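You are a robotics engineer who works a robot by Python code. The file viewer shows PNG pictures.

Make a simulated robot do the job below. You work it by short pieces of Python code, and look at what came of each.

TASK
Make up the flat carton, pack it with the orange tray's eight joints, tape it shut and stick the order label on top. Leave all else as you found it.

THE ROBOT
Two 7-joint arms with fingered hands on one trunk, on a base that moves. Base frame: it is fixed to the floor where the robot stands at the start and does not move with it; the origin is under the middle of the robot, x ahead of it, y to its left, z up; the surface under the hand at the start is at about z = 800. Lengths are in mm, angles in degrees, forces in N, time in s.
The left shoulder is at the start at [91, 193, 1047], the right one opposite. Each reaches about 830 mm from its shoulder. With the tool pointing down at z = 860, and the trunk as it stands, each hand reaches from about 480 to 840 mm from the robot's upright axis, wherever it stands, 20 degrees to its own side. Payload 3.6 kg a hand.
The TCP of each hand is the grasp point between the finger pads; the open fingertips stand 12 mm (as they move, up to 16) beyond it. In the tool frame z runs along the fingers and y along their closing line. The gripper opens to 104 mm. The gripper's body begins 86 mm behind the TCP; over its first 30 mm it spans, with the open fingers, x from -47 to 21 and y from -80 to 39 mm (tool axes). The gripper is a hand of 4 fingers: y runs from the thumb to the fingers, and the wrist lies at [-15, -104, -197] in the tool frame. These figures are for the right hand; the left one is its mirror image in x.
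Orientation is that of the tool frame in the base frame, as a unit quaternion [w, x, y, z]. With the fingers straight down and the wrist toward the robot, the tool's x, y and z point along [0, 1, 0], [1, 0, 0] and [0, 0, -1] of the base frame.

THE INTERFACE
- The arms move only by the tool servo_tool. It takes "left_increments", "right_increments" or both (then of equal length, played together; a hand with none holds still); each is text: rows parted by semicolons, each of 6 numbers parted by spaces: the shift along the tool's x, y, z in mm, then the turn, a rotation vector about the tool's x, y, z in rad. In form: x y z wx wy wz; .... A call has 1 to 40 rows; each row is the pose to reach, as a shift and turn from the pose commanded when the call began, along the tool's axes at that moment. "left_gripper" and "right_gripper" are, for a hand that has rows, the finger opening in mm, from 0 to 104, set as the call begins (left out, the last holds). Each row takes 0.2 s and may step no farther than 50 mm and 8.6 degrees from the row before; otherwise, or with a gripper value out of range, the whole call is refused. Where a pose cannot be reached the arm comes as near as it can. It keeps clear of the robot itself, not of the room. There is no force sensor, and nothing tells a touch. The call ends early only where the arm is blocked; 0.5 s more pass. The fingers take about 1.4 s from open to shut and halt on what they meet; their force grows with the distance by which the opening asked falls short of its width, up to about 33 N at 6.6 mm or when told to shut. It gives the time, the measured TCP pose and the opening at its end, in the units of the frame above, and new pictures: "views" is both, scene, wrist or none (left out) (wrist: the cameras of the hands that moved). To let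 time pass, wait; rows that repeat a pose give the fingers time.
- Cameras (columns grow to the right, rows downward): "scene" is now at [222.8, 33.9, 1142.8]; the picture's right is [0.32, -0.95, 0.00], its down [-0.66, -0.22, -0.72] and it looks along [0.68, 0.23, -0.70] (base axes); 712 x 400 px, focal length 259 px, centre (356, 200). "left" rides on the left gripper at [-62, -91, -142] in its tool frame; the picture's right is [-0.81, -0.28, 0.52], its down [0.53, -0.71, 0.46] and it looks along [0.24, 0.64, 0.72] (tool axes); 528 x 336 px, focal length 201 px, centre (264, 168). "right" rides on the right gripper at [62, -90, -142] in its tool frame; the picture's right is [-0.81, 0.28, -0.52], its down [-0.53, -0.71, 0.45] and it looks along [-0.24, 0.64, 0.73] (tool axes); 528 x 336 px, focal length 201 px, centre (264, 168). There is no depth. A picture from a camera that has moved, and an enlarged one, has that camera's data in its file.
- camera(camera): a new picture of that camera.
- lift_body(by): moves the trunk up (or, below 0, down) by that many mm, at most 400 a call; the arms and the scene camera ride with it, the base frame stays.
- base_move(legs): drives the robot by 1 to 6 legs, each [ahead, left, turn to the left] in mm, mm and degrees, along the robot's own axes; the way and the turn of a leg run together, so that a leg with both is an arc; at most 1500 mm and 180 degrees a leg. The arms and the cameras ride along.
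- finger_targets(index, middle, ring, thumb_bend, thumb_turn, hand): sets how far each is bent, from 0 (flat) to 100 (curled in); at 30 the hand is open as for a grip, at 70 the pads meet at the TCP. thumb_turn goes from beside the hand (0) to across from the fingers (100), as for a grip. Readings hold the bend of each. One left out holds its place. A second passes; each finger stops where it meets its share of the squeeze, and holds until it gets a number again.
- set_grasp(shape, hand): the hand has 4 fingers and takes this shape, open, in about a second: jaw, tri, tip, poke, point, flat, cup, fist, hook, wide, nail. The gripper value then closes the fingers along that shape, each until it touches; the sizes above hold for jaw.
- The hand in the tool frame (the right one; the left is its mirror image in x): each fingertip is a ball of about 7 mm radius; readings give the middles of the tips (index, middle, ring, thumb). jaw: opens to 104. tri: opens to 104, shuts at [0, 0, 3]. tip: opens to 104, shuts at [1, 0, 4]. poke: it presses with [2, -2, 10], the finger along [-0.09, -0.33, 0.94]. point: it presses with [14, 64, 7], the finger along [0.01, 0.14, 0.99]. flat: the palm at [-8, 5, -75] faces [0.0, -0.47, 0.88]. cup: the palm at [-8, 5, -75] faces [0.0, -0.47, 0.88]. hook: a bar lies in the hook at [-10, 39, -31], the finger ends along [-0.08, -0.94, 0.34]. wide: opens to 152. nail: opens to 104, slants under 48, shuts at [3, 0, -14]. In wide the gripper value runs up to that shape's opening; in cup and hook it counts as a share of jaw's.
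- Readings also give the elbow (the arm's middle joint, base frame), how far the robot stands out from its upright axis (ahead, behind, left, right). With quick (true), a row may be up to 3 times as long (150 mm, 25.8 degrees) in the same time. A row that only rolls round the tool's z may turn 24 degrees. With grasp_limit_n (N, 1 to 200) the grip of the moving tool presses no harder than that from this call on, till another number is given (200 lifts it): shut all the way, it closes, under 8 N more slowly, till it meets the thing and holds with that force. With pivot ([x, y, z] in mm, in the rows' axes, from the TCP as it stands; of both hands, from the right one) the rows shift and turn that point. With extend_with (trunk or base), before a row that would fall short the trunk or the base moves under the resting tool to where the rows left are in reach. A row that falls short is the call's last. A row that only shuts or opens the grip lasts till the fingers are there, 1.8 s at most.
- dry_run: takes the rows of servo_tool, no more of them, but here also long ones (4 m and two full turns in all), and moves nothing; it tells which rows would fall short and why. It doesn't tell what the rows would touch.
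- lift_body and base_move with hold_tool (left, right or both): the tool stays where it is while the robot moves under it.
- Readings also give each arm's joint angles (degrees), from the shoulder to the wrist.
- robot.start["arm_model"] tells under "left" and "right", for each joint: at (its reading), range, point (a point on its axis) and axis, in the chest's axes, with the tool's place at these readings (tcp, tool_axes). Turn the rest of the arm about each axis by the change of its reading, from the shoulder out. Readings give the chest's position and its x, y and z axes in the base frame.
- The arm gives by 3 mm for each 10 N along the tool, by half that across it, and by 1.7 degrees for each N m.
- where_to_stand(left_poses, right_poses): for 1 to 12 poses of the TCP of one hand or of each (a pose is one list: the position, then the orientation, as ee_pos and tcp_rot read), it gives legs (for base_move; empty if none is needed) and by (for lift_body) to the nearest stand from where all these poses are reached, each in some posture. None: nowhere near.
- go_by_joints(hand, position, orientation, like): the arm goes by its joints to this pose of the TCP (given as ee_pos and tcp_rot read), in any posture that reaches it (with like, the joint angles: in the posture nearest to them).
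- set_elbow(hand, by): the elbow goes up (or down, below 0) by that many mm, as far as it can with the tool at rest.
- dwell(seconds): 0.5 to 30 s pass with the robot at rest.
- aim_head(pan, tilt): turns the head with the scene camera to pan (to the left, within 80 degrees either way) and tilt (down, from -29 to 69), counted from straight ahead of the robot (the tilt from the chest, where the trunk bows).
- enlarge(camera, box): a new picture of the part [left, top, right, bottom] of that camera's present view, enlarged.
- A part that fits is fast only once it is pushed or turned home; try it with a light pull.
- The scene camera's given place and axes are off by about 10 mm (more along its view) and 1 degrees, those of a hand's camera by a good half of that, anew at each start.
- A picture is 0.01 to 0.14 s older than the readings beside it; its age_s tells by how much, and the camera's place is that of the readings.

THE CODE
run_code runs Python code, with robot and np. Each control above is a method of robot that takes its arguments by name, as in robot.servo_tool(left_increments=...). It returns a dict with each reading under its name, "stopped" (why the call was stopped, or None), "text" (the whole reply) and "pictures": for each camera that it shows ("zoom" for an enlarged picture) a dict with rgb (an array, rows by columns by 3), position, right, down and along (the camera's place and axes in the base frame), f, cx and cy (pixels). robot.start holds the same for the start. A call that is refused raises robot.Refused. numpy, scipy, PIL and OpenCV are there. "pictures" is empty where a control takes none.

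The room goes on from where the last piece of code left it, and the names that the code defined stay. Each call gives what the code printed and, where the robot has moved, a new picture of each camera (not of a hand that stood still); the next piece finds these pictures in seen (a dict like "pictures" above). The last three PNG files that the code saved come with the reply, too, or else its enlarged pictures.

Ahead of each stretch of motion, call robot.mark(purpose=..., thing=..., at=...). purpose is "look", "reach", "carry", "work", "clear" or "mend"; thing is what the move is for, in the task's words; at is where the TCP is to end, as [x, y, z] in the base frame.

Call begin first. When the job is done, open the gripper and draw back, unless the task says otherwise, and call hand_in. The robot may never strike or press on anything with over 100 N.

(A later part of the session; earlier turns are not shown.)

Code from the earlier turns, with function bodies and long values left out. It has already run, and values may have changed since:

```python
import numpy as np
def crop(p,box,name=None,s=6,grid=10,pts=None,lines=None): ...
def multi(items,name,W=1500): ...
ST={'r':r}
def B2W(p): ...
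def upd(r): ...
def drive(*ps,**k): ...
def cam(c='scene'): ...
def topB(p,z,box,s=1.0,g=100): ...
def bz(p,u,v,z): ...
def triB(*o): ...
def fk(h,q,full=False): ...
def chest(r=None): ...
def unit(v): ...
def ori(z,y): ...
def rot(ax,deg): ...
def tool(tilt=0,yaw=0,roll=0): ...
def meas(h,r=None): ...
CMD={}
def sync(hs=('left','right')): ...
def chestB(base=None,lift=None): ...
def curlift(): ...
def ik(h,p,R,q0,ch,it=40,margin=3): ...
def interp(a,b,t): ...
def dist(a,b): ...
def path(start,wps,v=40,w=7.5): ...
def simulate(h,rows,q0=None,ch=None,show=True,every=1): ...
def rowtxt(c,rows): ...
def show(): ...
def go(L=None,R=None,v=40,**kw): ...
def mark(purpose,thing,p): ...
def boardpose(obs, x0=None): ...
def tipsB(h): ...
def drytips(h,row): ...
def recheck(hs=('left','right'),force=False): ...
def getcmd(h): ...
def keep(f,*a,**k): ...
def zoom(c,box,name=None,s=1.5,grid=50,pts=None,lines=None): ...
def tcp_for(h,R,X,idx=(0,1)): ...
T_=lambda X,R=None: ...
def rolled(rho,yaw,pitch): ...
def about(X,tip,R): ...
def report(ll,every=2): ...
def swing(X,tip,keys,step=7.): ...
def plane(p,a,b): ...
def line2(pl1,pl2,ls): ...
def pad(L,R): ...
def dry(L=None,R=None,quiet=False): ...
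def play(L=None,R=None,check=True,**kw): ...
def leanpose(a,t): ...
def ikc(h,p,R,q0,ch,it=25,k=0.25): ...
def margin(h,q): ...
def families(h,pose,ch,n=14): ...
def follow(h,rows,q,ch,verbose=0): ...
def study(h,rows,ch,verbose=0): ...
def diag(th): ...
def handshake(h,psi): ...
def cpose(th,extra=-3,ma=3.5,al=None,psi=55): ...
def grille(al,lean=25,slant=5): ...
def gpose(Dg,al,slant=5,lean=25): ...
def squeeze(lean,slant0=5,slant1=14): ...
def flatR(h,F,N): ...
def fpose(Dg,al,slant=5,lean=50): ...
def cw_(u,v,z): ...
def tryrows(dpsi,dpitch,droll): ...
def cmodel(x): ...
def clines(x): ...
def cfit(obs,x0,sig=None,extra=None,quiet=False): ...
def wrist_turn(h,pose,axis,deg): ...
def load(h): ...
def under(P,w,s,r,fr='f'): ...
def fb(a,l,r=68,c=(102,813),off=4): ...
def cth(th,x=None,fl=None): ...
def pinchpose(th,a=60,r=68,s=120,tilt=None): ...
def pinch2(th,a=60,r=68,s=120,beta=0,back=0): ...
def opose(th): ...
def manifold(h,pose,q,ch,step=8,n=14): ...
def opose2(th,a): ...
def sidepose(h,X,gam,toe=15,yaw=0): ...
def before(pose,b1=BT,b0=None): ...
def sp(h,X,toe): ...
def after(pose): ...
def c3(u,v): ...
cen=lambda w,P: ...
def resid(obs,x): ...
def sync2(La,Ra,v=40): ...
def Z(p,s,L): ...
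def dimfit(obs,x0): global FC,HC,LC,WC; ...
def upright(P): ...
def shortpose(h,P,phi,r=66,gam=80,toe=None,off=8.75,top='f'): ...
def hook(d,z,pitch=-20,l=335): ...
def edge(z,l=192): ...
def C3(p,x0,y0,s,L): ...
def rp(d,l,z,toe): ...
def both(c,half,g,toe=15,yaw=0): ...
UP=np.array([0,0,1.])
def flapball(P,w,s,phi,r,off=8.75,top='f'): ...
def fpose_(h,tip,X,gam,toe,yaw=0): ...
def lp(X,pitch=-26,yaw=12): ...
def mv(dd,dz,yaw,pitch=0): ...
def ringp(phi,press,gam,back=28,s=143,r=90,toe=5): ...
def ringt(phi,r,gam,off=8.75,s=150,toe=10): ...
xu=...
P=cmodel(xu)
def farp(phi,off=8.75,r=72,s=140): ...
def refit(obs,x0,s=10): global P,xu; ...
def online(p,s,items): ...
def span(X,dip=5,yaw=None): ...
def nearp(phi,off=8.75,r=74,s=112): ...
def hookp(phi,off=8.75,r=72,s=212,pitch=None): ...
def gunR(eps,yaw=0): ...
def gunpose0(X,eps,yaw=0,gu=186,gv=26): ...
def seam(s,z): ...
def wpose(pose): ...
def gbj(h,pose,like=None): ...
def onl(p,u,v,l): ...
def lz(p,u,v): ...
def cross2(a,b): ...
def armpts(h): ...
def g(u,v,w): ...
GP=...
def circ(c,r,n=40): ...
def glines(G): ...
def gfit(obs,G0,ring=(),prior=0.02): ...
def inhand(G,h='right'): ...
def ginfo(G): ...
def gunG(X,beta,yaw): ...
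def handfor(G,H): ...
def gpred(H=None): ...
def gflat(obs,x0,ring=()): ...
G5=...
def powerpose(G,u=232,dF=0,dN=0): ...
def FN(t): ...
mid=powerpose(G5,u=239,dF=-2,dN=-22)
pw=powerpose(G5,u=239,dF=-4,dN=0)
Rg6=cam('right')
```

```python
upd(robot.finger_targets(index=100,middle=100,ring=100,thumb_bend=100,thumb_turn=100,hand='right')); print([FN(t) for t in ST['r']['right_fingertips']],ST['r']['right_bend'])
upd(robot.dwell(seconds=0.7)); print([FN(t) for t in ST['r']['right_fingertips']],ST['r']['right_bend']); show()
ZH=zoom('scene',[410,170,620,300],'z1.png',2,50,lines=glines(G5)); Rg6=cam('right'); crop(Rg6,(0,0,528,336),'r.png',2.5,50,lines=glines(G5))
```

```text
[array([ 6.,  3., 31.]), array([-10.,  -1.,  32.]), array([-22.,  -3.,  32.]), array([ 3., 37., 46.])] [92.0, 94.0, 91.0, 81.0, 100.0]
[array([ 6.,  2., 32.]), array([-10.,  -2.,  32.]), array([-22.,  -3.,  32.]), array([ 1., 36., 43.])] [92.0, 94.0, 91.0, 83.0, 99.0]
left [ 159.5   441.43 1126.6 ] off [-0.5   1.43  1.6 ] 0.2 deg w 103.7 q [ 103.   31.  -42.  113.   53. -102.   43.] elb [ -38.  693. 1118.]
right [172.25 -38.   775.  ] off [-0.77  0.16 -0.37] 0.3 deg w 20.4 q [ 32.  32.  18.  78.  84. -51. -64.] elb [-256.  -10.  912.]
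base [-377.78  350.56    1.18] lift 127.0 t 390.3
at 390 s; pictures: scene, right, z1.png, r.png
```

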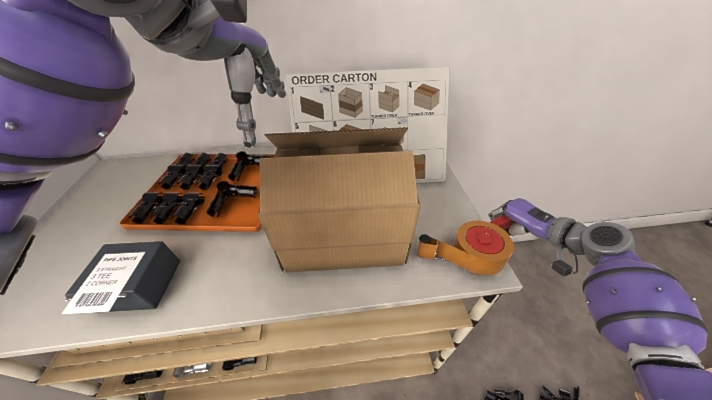

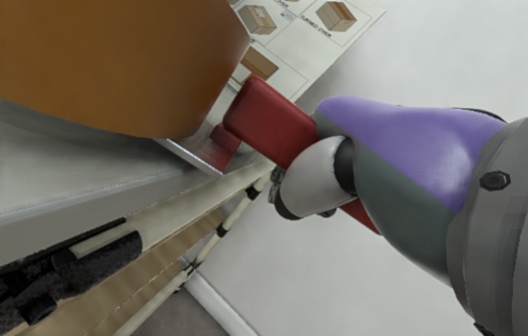

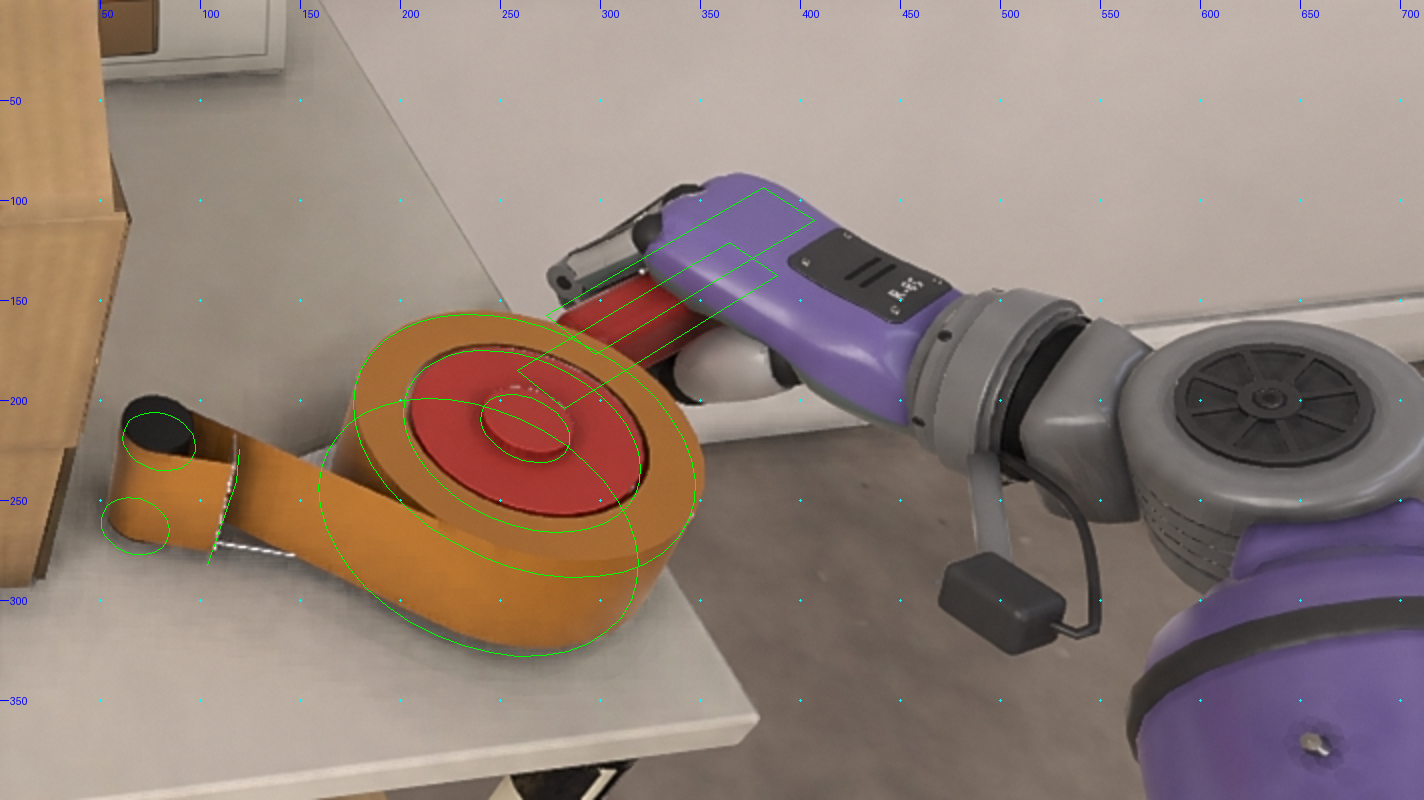

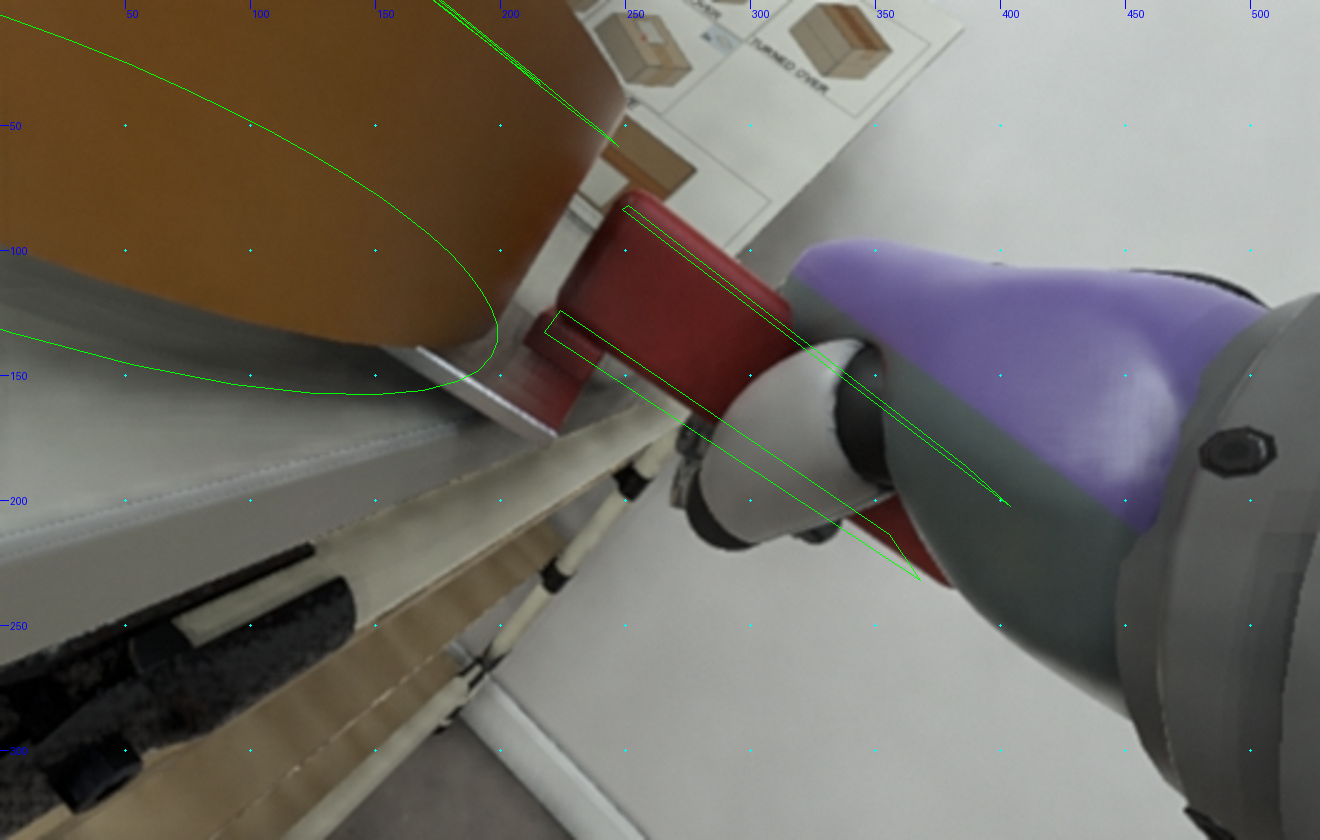

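```python
G6=gfit(Z(ZH,2,[('roller',158,423),('cap',533,420),('bladeB',214,552),('bladeT',234,463)])+Z(Rg6,2.5,[('plate',553,437),('hsTL',640,190)]),G5,[(ZH,u/2,v/2) for u,v in ((406,400),(490,343),(648,462),(570,516))],prior=0.1); H6=ginfo(G6); Hn=H6
def gunW(X,eps,yaw=-4,lean=0):
    "working attitude: travel along +l turned by yaw, handle raised by eps"
    return np.array(X,float),rot([0,0,1],yaw)@rot([0,1,0],lean)@rot([1,0,0],eps-90)@gunG([0,0,0],90,0)[1]
def ginterp(Gs,v=35,w=7):
    out=[]
    for a,b in zip(Gs,Gs[1:]):
        n=max(1,int(np.ceil(max(dist(a[:2],b[:2])[0]/(b[2] if len(b)>2 else v),dist(handfor(a,Hn),handfor(b,Hn))[0]/45,dist(a[:2],b[:2])[1]/w)-1e-6)))
        out+=[interp(a[:2],b[:2],(i+1)/n) for i in range(n)]
    return out
def grows(Gs,**k): return [handfor(G,Hn) for G in ginterp(Gs,**k)]
def gcmd(): return CMD['right'][0]+CMD['right'][1]@Hn[0],CMD['right'][1]@Hn[1]
Gc=gcmd(); print((-gunW([0,0,0],60)[1]).T.round(2))
rows=grows([Gc,(Gc[0]+[3,-8,30],Gc[1],10),gunG([130,145,895],40,-42),gunW([160,150,950],92)])
o=simulate('right',rows,every=4)
mark('carry','tape gun',rows[-1][0])
play(None,rows); show(); print([FN(t) for t in ST['r']['right_fingertips']],load('right'))
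ZH=zoom('scene',[380,40,620,260],'z1.png',2,50,lines=glines(gpred())); Rg7=cam('right'); crop(Rg7,(0,0,528,336),'r.png',2.5,50,lines=glines(gpred()))
```

```text
resid [-0.  0. -0. -2. -1.  1. -0.  0. -1. -1.  1.  1.  1. -1. -1. -1.]
roller [ 98.8 176.  832. ] u [ 0.36 -0.93  0.01] w [0.04 0.03 1.  ] | in hand [225.6  43.4 -40.9] [31.4 -1.4  2.5]
[[ 0.03  0.5   0.87]
 [-0.06 -0.86  0.5 ]
 [-1.    0.07  0.  ]]
0 [174. -40. 783.] err 0 0 q [ 32.  33.  18.  79.  83. -51. -62.] elb [-256.  -15.  914.] wr [  10. -128.  908.]
4 [197. -47. 832.] err 0 0 q [ 37.  36.  17.  80.  83. -54. -64.] elb [-236.  -30.  930.] wr [  32. -137.  953.]
8 [264. -25. 941.] err 0 0 q [ 54.  40.   8.  77.  85. -61. -81.] elb [-170.  -41.  970.] wr [  95. -125. 1050.]
12 [ 286.   30. 1043.] err 0 0 q [ 64.  39.   4.  81.  89. -65. -98.] elb [-134.  -35.  992.] wr [ 117.  -92. 1124.]
16 [ 261.   92. 1129.] err 0 0 q [  67.   37.    6.   89.   98.  -71. -116.] elb [-120.  -25.  995.] wr [ 107.  -66. 1169.]
19 [ 219.  133. 1175.] err 0 0 q [  68.   35.    8.   95.  105.  -77. -129.] elb [-115.  -18.  994.] wr [  92.  -50. 1194.]
left [ 159.79  441.21 1126.4 ] off [-0.21  1.21  1.4 ] 0.1 deg w 103.7 q [ 103.   31.  -42.  113.   53. -102.   43.] elb [ -38.  693. 1118.]
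right [ 219.    133.58 1175.2 ] off [0.05 0.48 0.09] 0.6 deg w 20.5 q [  68.   34.    9.   95.  104.  -77. -129.] elb [-115.  -18.  994.]
base [-377.78  350.56    1.17] lift 127.0 t 394.9
[array([ 6.,  2., 32.]), array([-10.,  -2.,  32.]), array([-23.,  -3.,  33.]), array([ 1., 36., 43.])] [ 0.37  0.05 -0.05]
at 395 s; pictures: scene, right, z1.png, r.png
```

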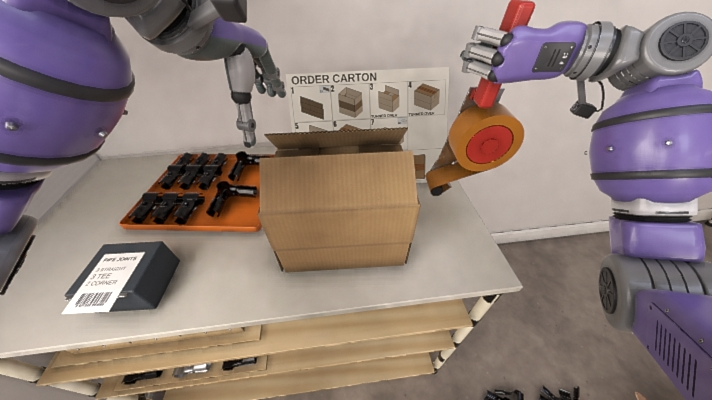

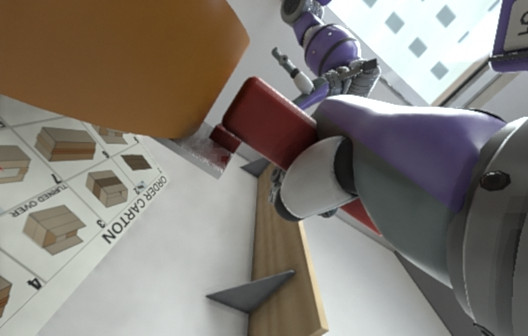

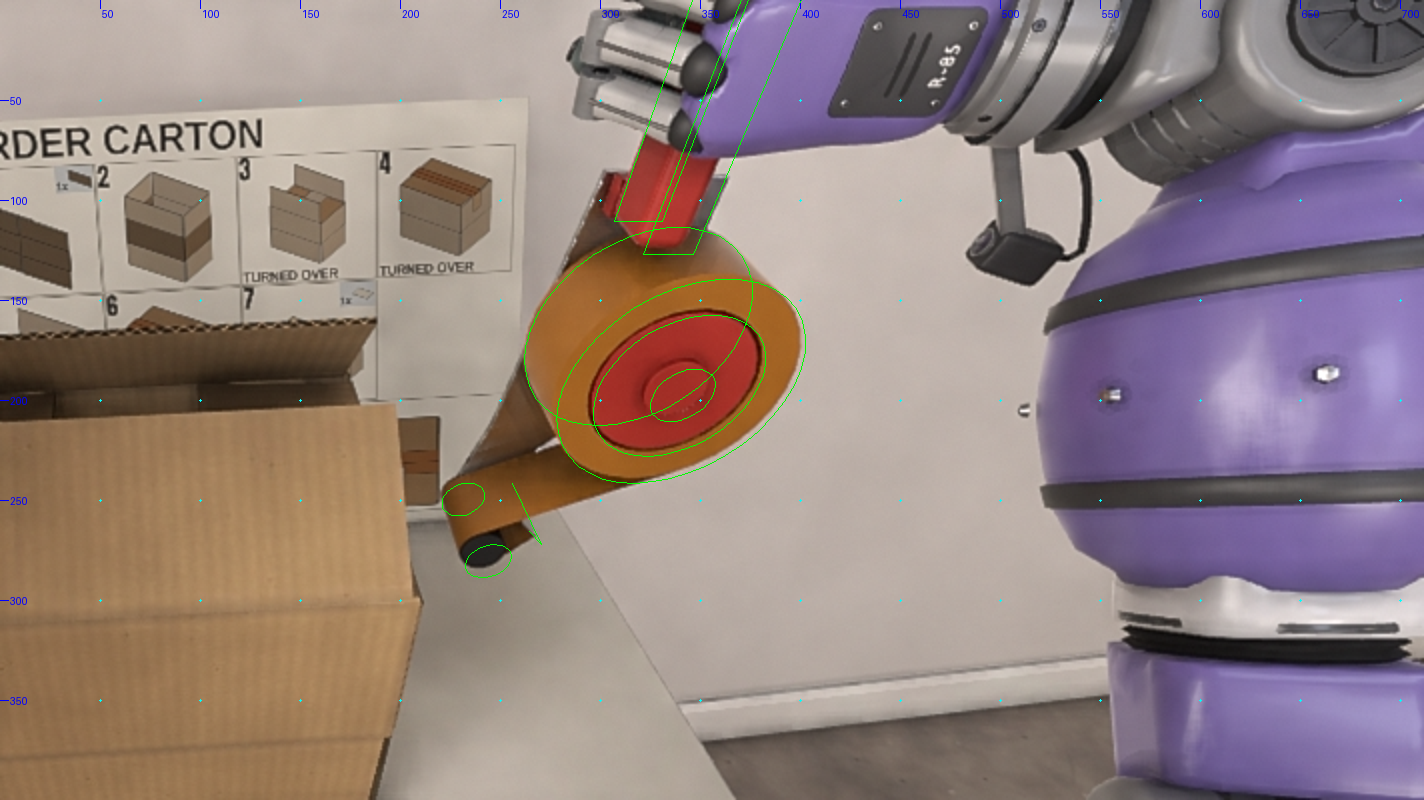

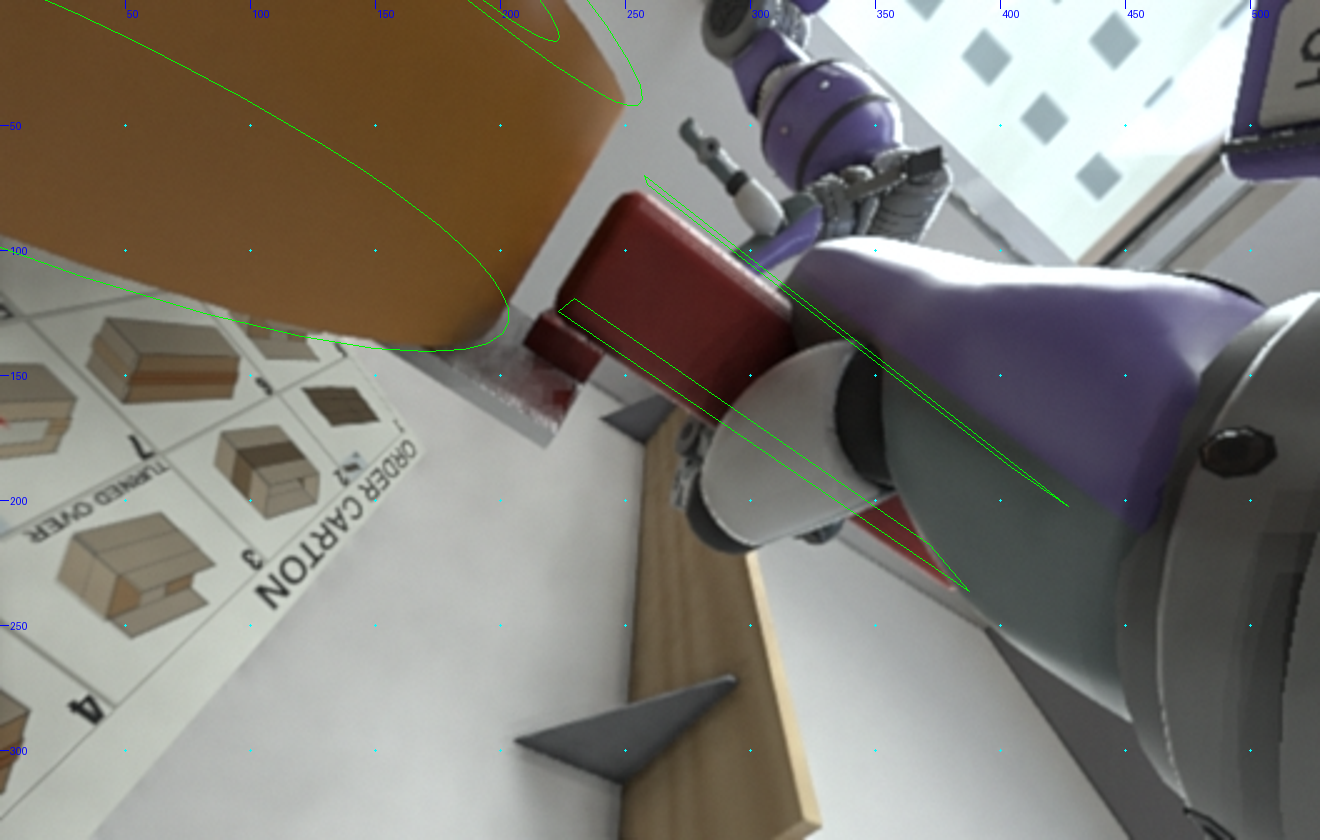

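```python
ZH2=zoom('scene',[405,85,545,205],'z1.png',2,50)
Ll=cam('left'); crop(Ll,(230,40,528,336),'l.png',4,20,lines=glines(gpred())+clines(xu)[:1])
ZC2=zoom('scene',[245,115,445,285],'z2.png',2,50,lines=clines(xu))
```

```text
at 395 s; pictures: z1.png, l.png, z2.png
```

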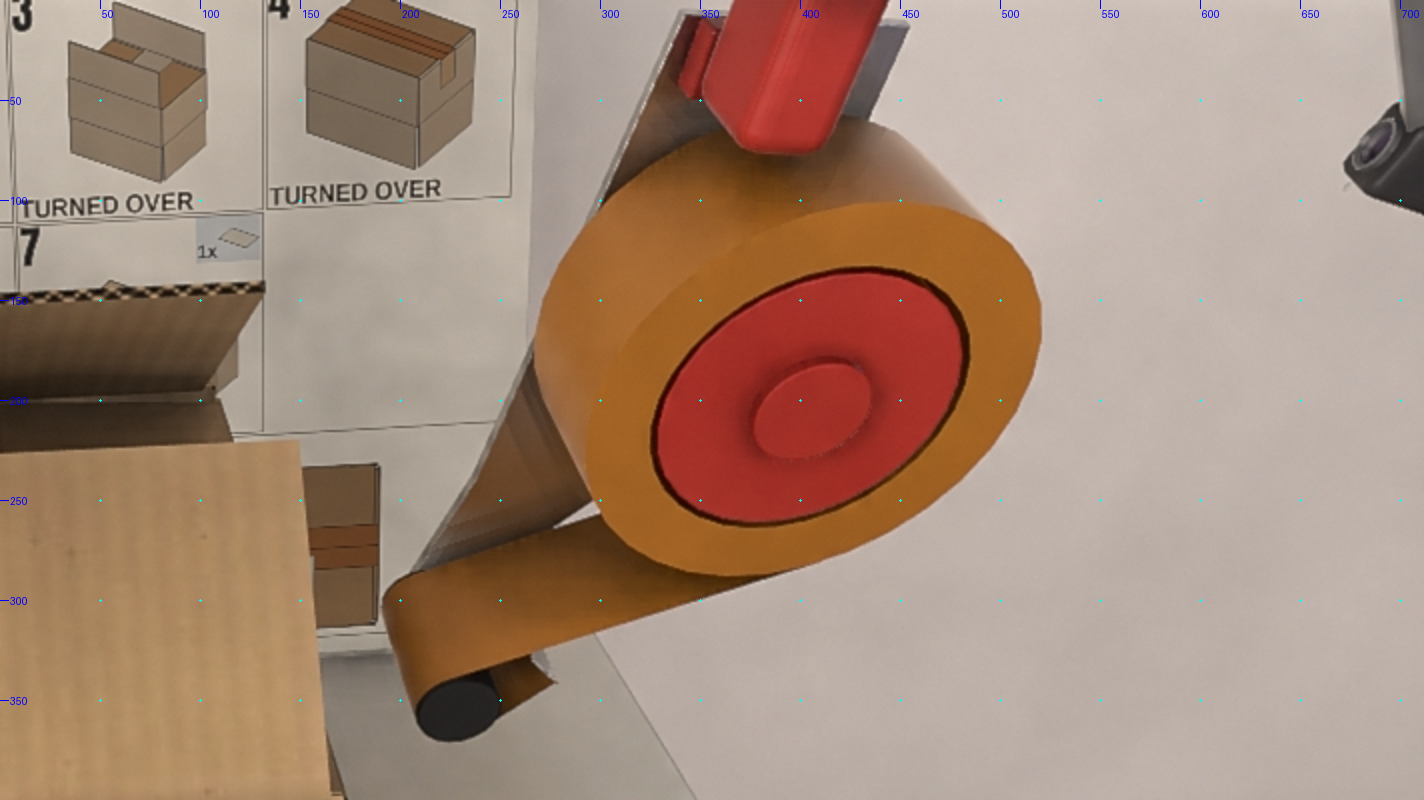

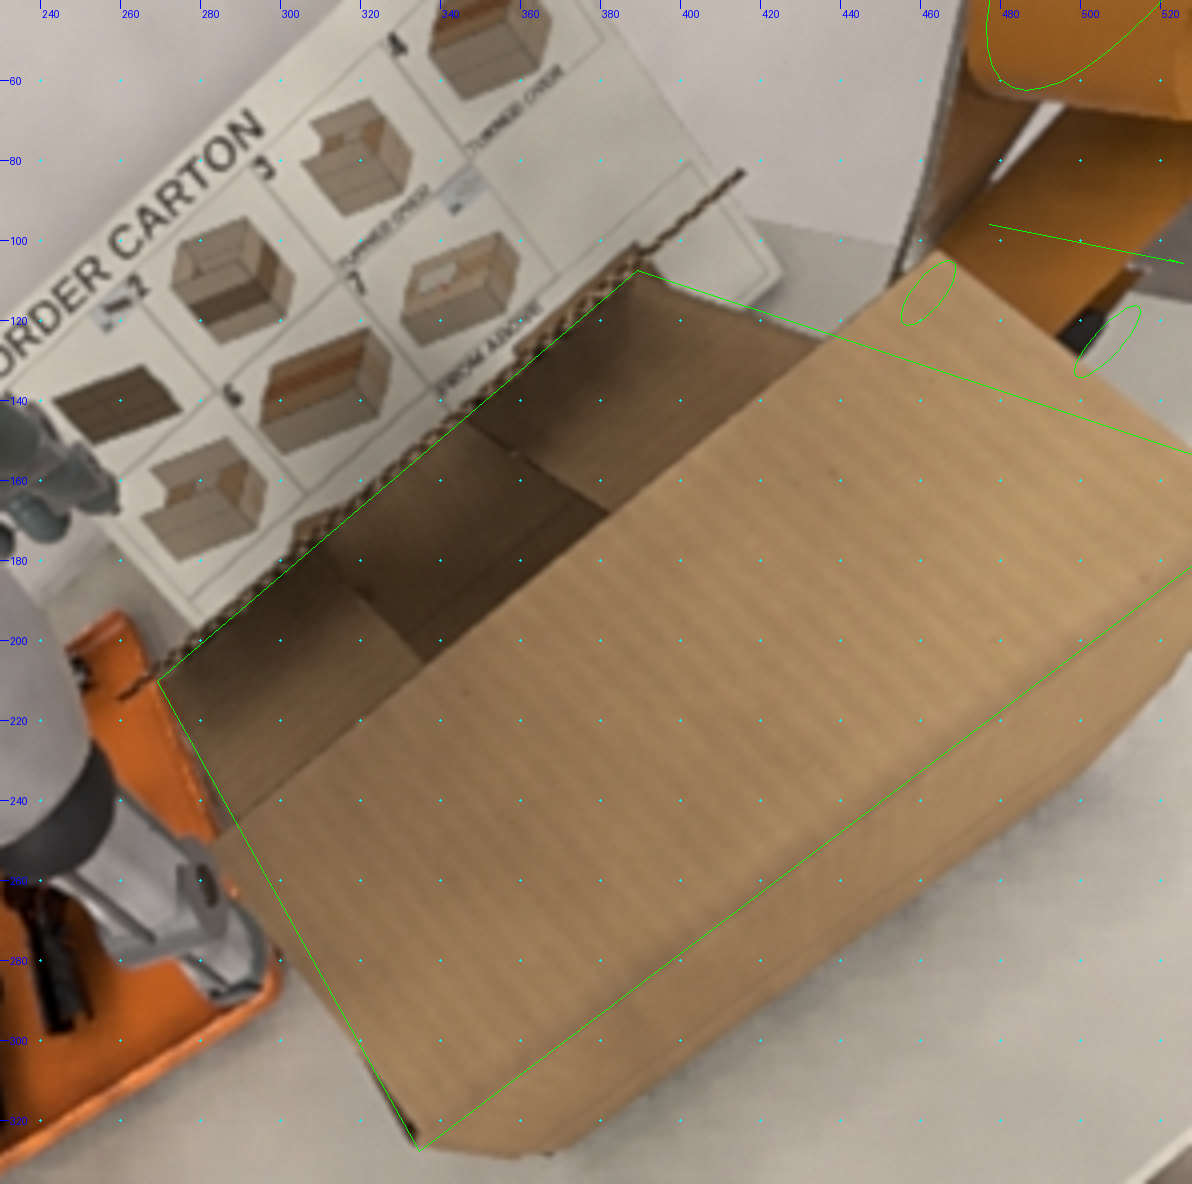

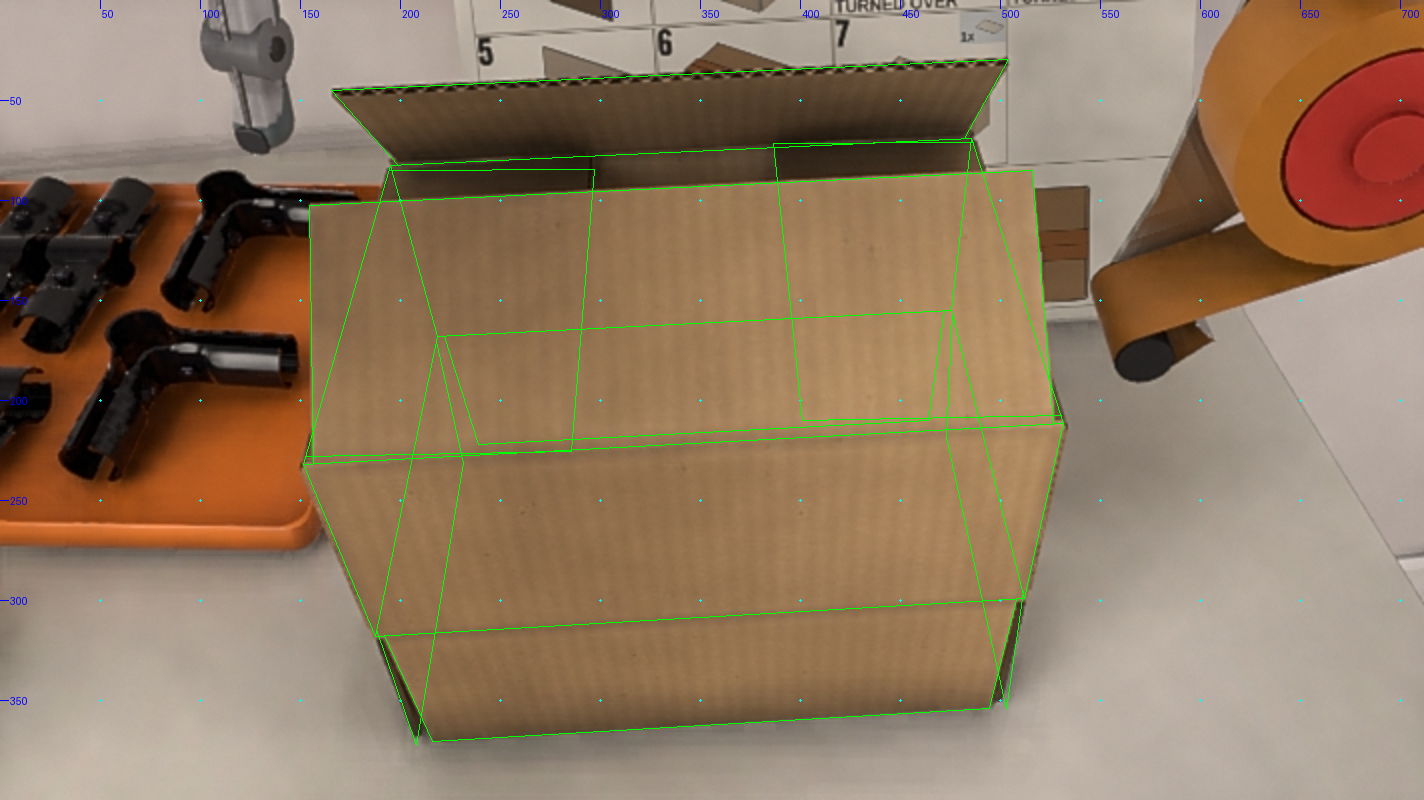

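```python
GP['hsTR']=g(166,46,13); GP['plate']=g(177,84,-26)
G7=gfit(Z(ZH2,2,[('roller',458,708),('cap',811,411),('bladeT',555,682),('plate',908,26)])+Z(Rg7,2.5,[('plate',548,445),('hsTR',636,194)])+C3(Ll,230,40,4,[('bladeT',1150,268)]),gpred(),[(ZH2,u/2,v/2) for u,v in ((652,435),(860,268),(969,350),(760,525))],prior=0.1); H7=ginfo(G7); Hn=H7
multi([(ZH2,(150,0,560,400),1.6,0,None,glines(G7)),(Ll,(430,20,528,150),5,0,None,glines(G7))],'a.png')
obs=Z(ZC2,2,[('Df',1066,425),('Af',303,466),('Dr',1027,598),('Ar',376,636),('ADrA',432,741),('ADrD',990,708),('ADfD',1033,170),('ADfA',310,205),('CBfB',332,91),('CBfC',1007,61)])+C3(Ll,230,40,4,[('Af',419,1150),('CBfB',119,699),('CBfC',744,172),('ADfD',935,251),('ADfA',212,843)])
yw=refit(obs,xu); print(yw, {k:P[k].round(0) for k in ('ADfA','ADfD','CBfB','CBfC')})
print(ST['r']['left_fingertips'],ST['r']['left_shape'])
```

```text
resid [-0.  3. -0.  2. -1.  1.  1.  1.  1.  1.  0.  1.  0. -3. -0.  1.  3.  1.]
roller [165.3 156.  951.2] u [-0.04 -0.04  1.  ] w [-1.    0.01 -0.04] | in hand [224.7  43.5 -34.7] [27.9 -3.8  1.8]
pos [ 90.4  476.42 992.6 ] rot [ 3.05 90.39 -2.74] theta 90.2 front [53. 87. 39. 93.] rear [ 3. -4. -6. -2.] res mm 3.2
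[]
{'Af': array([ 90., 476., 993.]), 'Bf': array([270., 465., 991.]), 'Cf': array([253., 206., 990.]), 'Df': array([ 74., 217., 992.])}
-3.5295705948721197 {'ADfA': array([ 163.,  468., 1046.]), 'ADfD': array([ 146.,  216., 1045.]), 'CBfB': array([ 213.,  465., 1061.]), 'CBfC': array([ 197.,  213., 1060.])}
[[-6.4, 57.2, 3.4], [10.8, 59.6, 4.2], [27.3, 59.1, 0.1], [0.2, -59.4, 1.7]] wide
at 395 s; pictures: a.png
```

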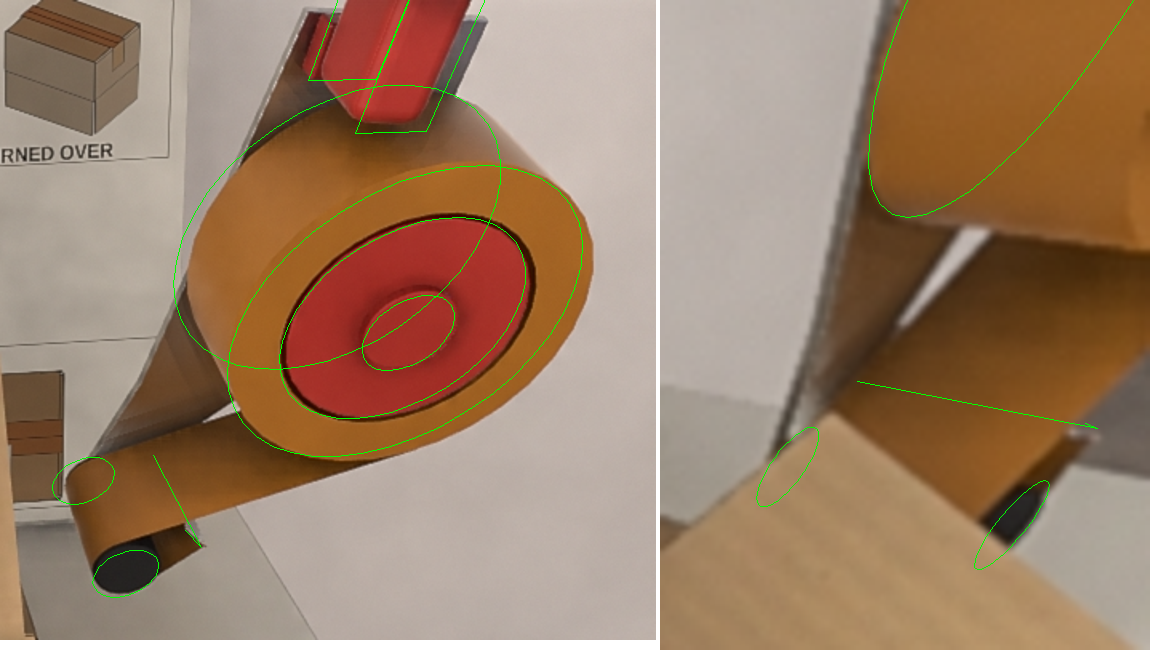

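```python
G7=gfit(Z(ZH2,2,[('roller',458,708),('rollerB',421,603),('rollerB',421,603),('cap',811,411),('bladeT',555,682),('plate',908,26)])+Z(Rg7,2.5,[('plate',548,445),('hsTR',636,194)])+C3(Ll,230,40,4,[('bladeT',1150,268)]),G7,[(ZH2,u/2,v/2) for u,v in ((652,435),(860,268),(969,350),(760,525))],prior=0.1); Hn=ginfo(G7)
def seamframe(P):
    a=(P['Cf']+P['Df'])/2; b=(P['Af']+P['Bf'])/2; t=unit((b-a)*[1,1,0]); return a*[1,1,0],t,np.cross(t,UP),np.linalg.norm(b-a)
S0,St,Sn,SL=seamframe(P); print(S0,St,Sn,SL)
def sp(s,z,x=0): return S0+s*St+x*Sn+[0,0,z]
ZT=992.0
Rj=tool(-2,-18); TC=np.array([3,0,3.])
def jawp(z,s=227,x=0): return about(sp(s,z,x),TC,Rj)
rows=path(CMD['left'],[jawp(ZT+82,x=4)+(30,),jawp(ZT+57,x=4)+(13,)])
rows2=[jawp(ZT+z,x=x) for z,x in ((50,3),(42,2),(32,1),(21,0),(11,0),(4,0),(-3,0))]
o=simulate('left',rows+rows2,every=4); assert dry(rows+rows2,None)
mark('work','bottom long flaps',rows2[-1][0])
play(rows,None); print(tipsB('left').round(0))
play(rows2,None,gl=38); show(); print(tipsB('left').round(0),load('left'))
ZC3=zoom('scene',[245,115,465,285],'z2.png',2,50,lines=clines(xu)[:6]+[[B2W(sp(0,994)),B2W(sp(SL,994))]])
```

```text
resid [ 1.  2. -1. -1. -1. -1. -1.  2.  0.  1.  2.  1.  1.  1. -1.  2.  1. -4. -2.  1.  2.  0.]
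roller [167.3 152.3 949.4] u [-0.03 -0.02  1.  ] w [-1.    0.07 -0.03] | in hand [226.4  39.3 -34.5] [31.3 -2.8  0.6]
[163.52 211.42   0.  ] [0.06 1.   0.  ] [ 1.   -0.06  0.  ] 259.99870846081035
0 [ 171.  437. 1101.] err 0 0 q [ 102.   29.  -44.  108.   54. -101.   39.] elb [ -37.  684. 1110.] wr [  65.  484. 1293.]
4 [ 180.  435. 1045.] err 0 0 q [ 98.  29. -47. 104.  53. -98.  36.] elb [ -42.  681. 1087.] wr [  92.  479. 1246.]
8 [ 177.  435. 1006.] err 0 0 q [ 93.  30. -49. 106.  50. -94.  37.] elb [ -53.  688. 1065.] wr [  89.  479. 1207.]
10 [177. 435. 992.] err 0 0 q [ 91.  31. -50. 106.  49. -92.  37.] elb [ -57.  690. 1058.] wr [  89.  479. 1193.]
every row is in reach
[[ 232.  411. 1046.]
 [ 240.  426. 1045.]
 [ 245.  442. 1049.]
 [ 124.  453. 1052.]]
left [ 178.99  432.18 1004.  ] off [ 1.71 -2.88 12.  ] 2.0 deg w 44.6 q [ 91.  30. -48. 107.  49. -92.  36.] elb [ -55.  688. 1060.]
right [ 216.66  132.1  1175.1 ] off [-2.28 -1.   -0.01] 0.4 deg w 20.5 q [  68.   35.    8.   94.  104.  -78. -129.] elb [-116.  -14.  996.]
base [-377.78  350.56    1.17] lift 127.0 t 398.0
[[ 209.  416. 1000.]
 [ 210.  433. 1001.]
 [ 217.  448. 1003.]
 [ 161.  437. 1003.]] [-0.65 -0.93 -0.14]
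at 398 s; pictures: scene, left, z2.png
```

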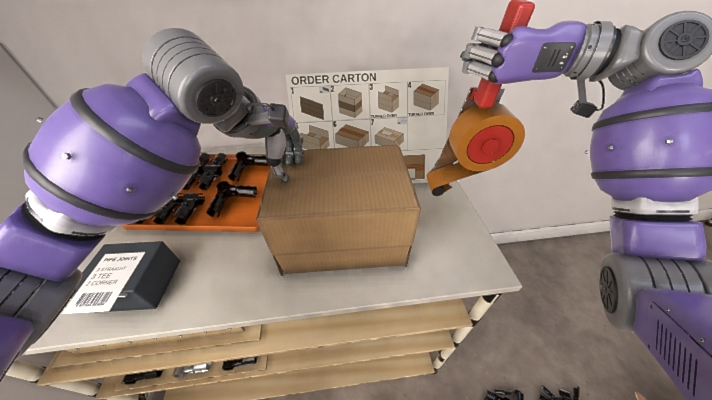

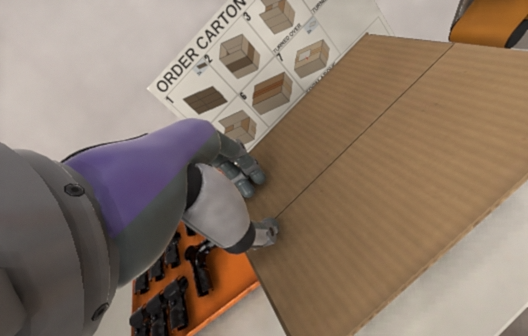

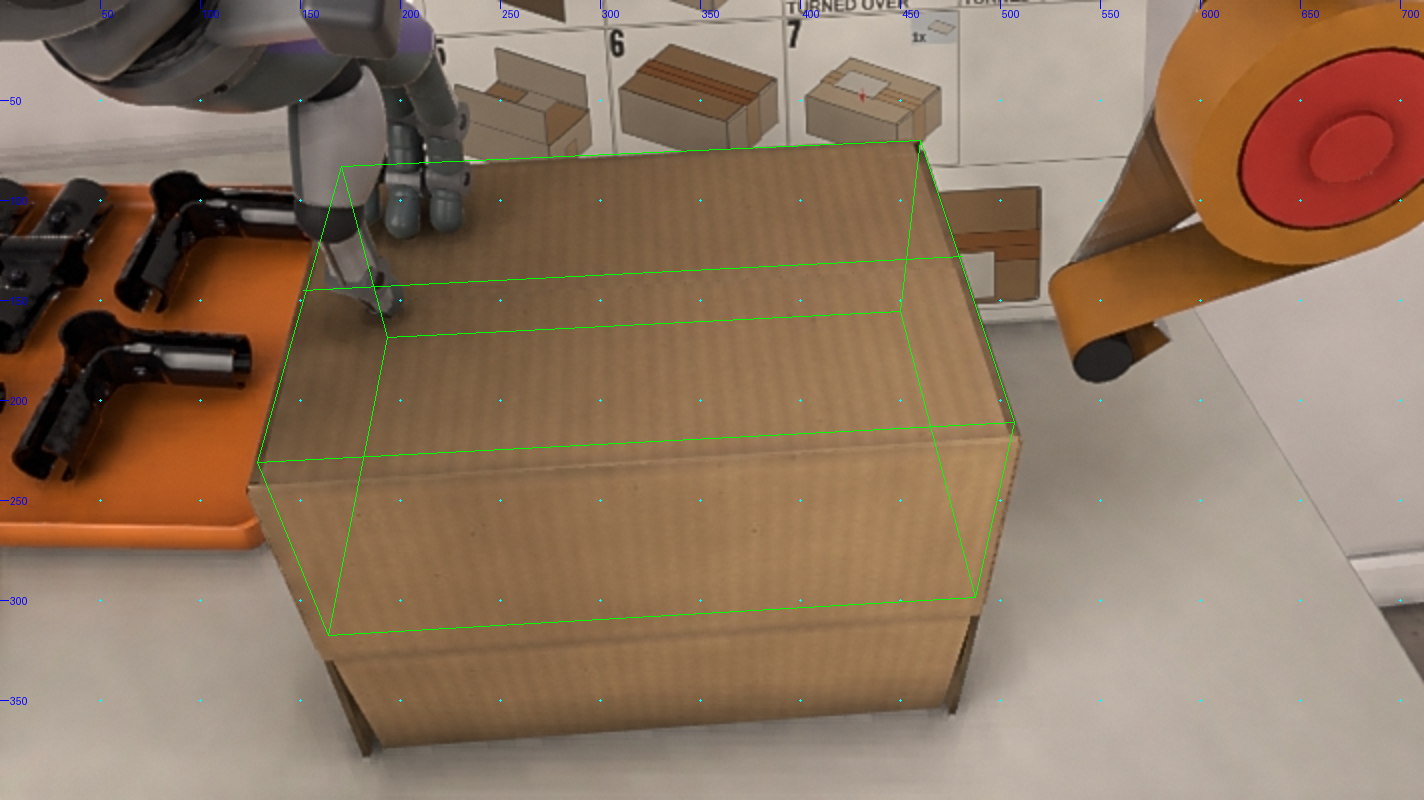

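```python
ZL3=zoom('left',[340,0,528,120],'z1.png',2.5,50)
ZC3=zoom('scene',[245,115,465,285],'z2.png',2,50)
Ll=cam('left'); crop(Ll,(230,150,380,336),'l.png',5,20)
```

```text
at 399 s; pictures: z1.png, z2.png, l.png
```

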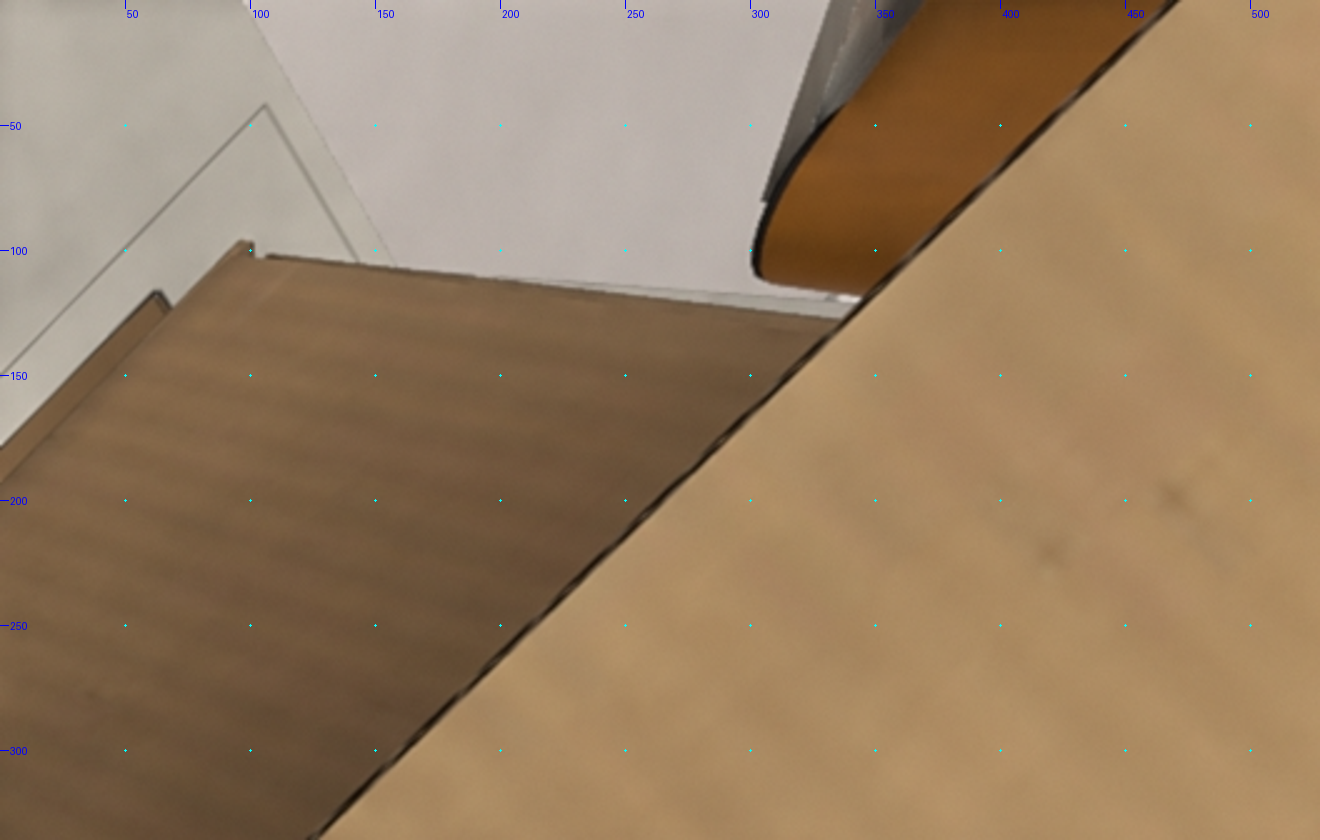

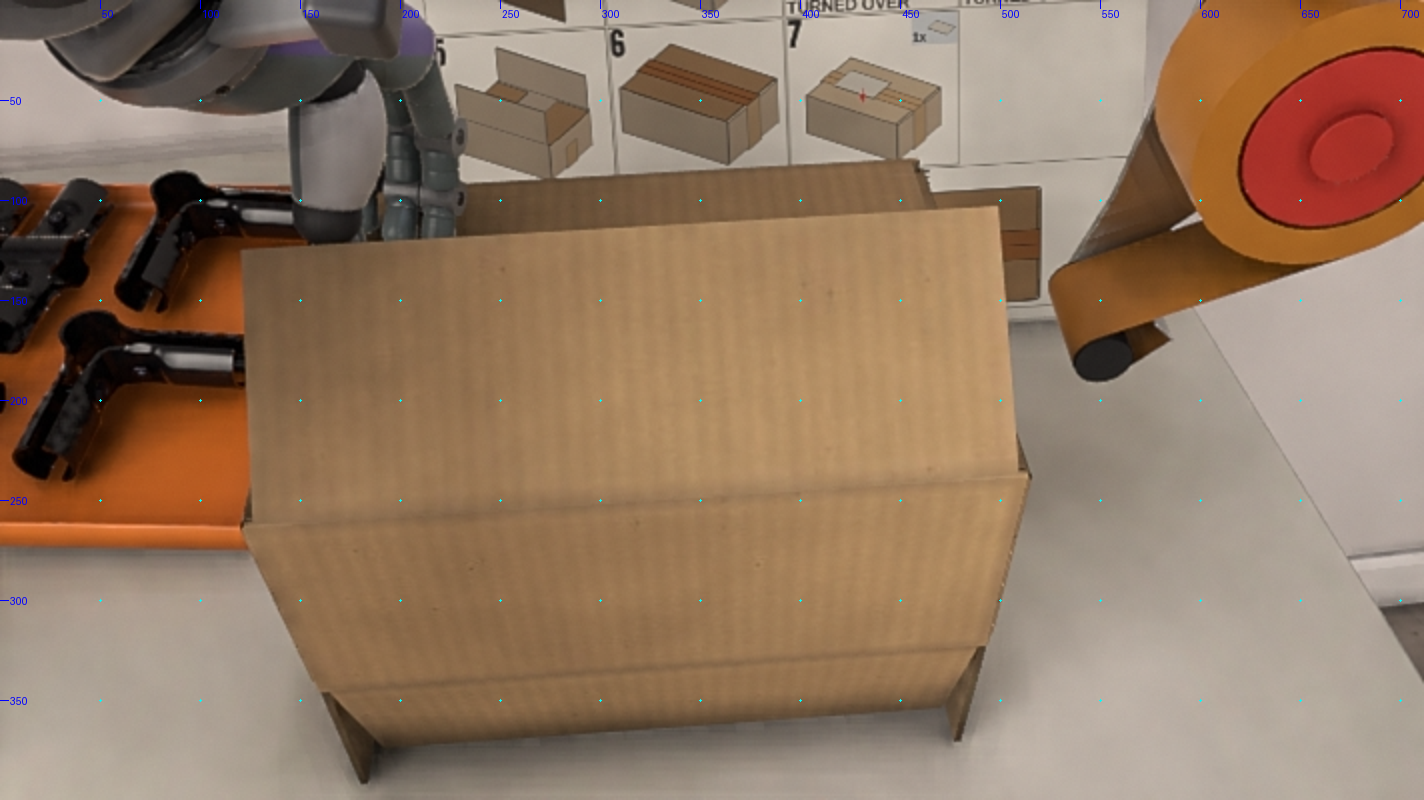

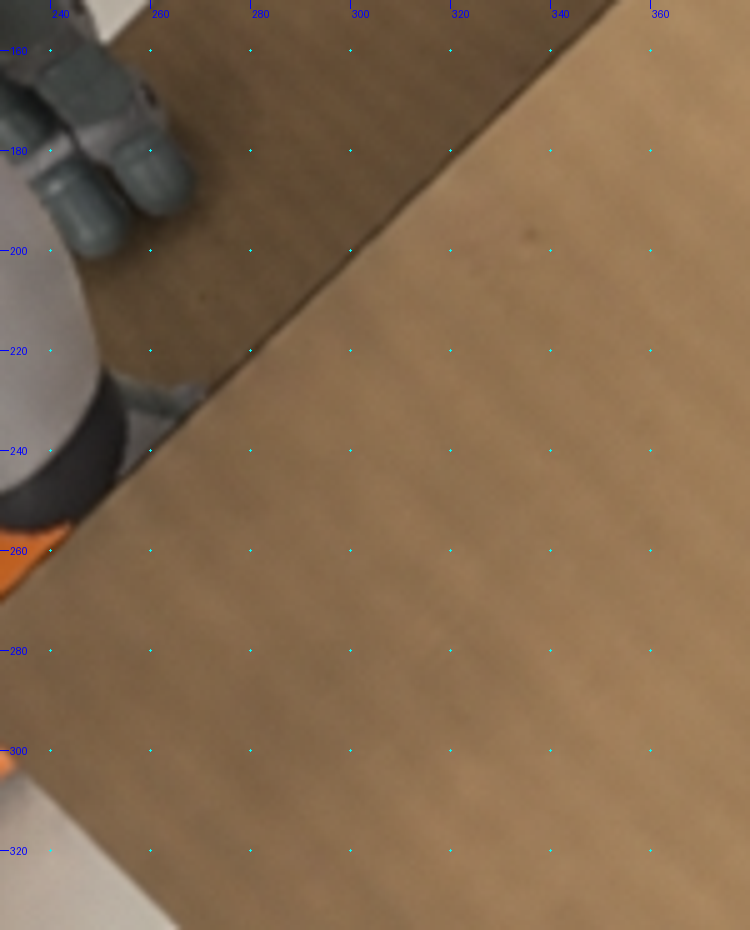

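```python
upd(robot.dwell(seconds=0.5)); show(); print(tipsB('left').round(0),load('left'),ST['r']['left_fingertips'],ST['r']['left_bend'])
ZC3=zoom('scene',[245,115,465,285],None); ZL3=zoom('left',[340,0,528,120],None)
obs=Z(ZC3,2,[('Df',1030,476),('Af',243,527),('Dr',986,646),('Ar',323,692),('ADrA',384,745),('ADrD',946,708),('ADfD',998,207),('ADfA',242,252),('BArA',364,782),('DCrD',959,741),('Cf',919,162)])+Z(ZL3,2.5,[('Cf',248,241)])
x0=xu.copy(); x0[9]=90; x0[11]=18; x0[13]=-18; yw=refit(obs,x0); print(yw, {k:P[k].round(0) for k in ('ADfA','ADfD','ADrA','ADrD','BArA','DCrD')})
crop(ZC3,(0,0,712,400),'z2.png',2,50,lines=clines(xu))
Ll=cam('left'); crop(Ll,(150,0,528,336),'l.png',3,50,lines=clines(xu)[:1]+clines(xu)[6:7])
```

```text
left [ 177.96  431.49 1004.1 ] off [ 0.68 -3.57 12.1 ] 1.3 deg w 37.5 q [ 91.  30. -48. 106.  49. -93.  36.] elb [ -56.  686. 1061.]
right [ 216.43  132.44 1175.5 ] off [-2.51 -0.66  0.39] 0.2 deg w 20.5 q [  68.   35.    8.   94.  104.  -78. -129.] elb [-116.  -14.  996.]
base [-377.78  350.56    1.18] lift 127.0 t 399.2
[[ 199.  419. 1000.]
 [ 208.  434. 1000.]
 [ 212.  449. 1003.]
 [ 150.  441. 1002.]] [-0.52 -0.5  -0.2 ] [[-5.5, 23.9, 3.9], [11.8, 27.3, 3.3], [26.9, 26.6, 0.4], [0.2, -29.5, 2.6]] [57.0, 55.0, 55.0, 55.0, 100.0]
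pos [ 65.69 478.16 989.69] rot [ 2.42 88.98 -2.52] theta 92.2 front [48. 87. 90. 93.] rear [ 14.  -1. -18.  -2.] res mm 3.3
[]
{'Af': array([ 66., 478., 990.]), 'Bf': array([246., 475., 993.]), 'Cf': array([231., 216., 993.]), 'Df': array([ 51., 219., 990.])}
-0.9482516034954395 {'ADfA': array([ 131.,  471., 1051.]), 'ADfD': array([ 117.,  218., 1051.]), 'ADrA': array([ 91., 473., 802.]), 'ADrD': array([ 77., 221., 802.]), 'BArA': array([ 73., 482., 799.]), 'DCrD': array([ 58., 216., 799.])}
at 399 s; pictures: scene, left, z2.png, l.png
```

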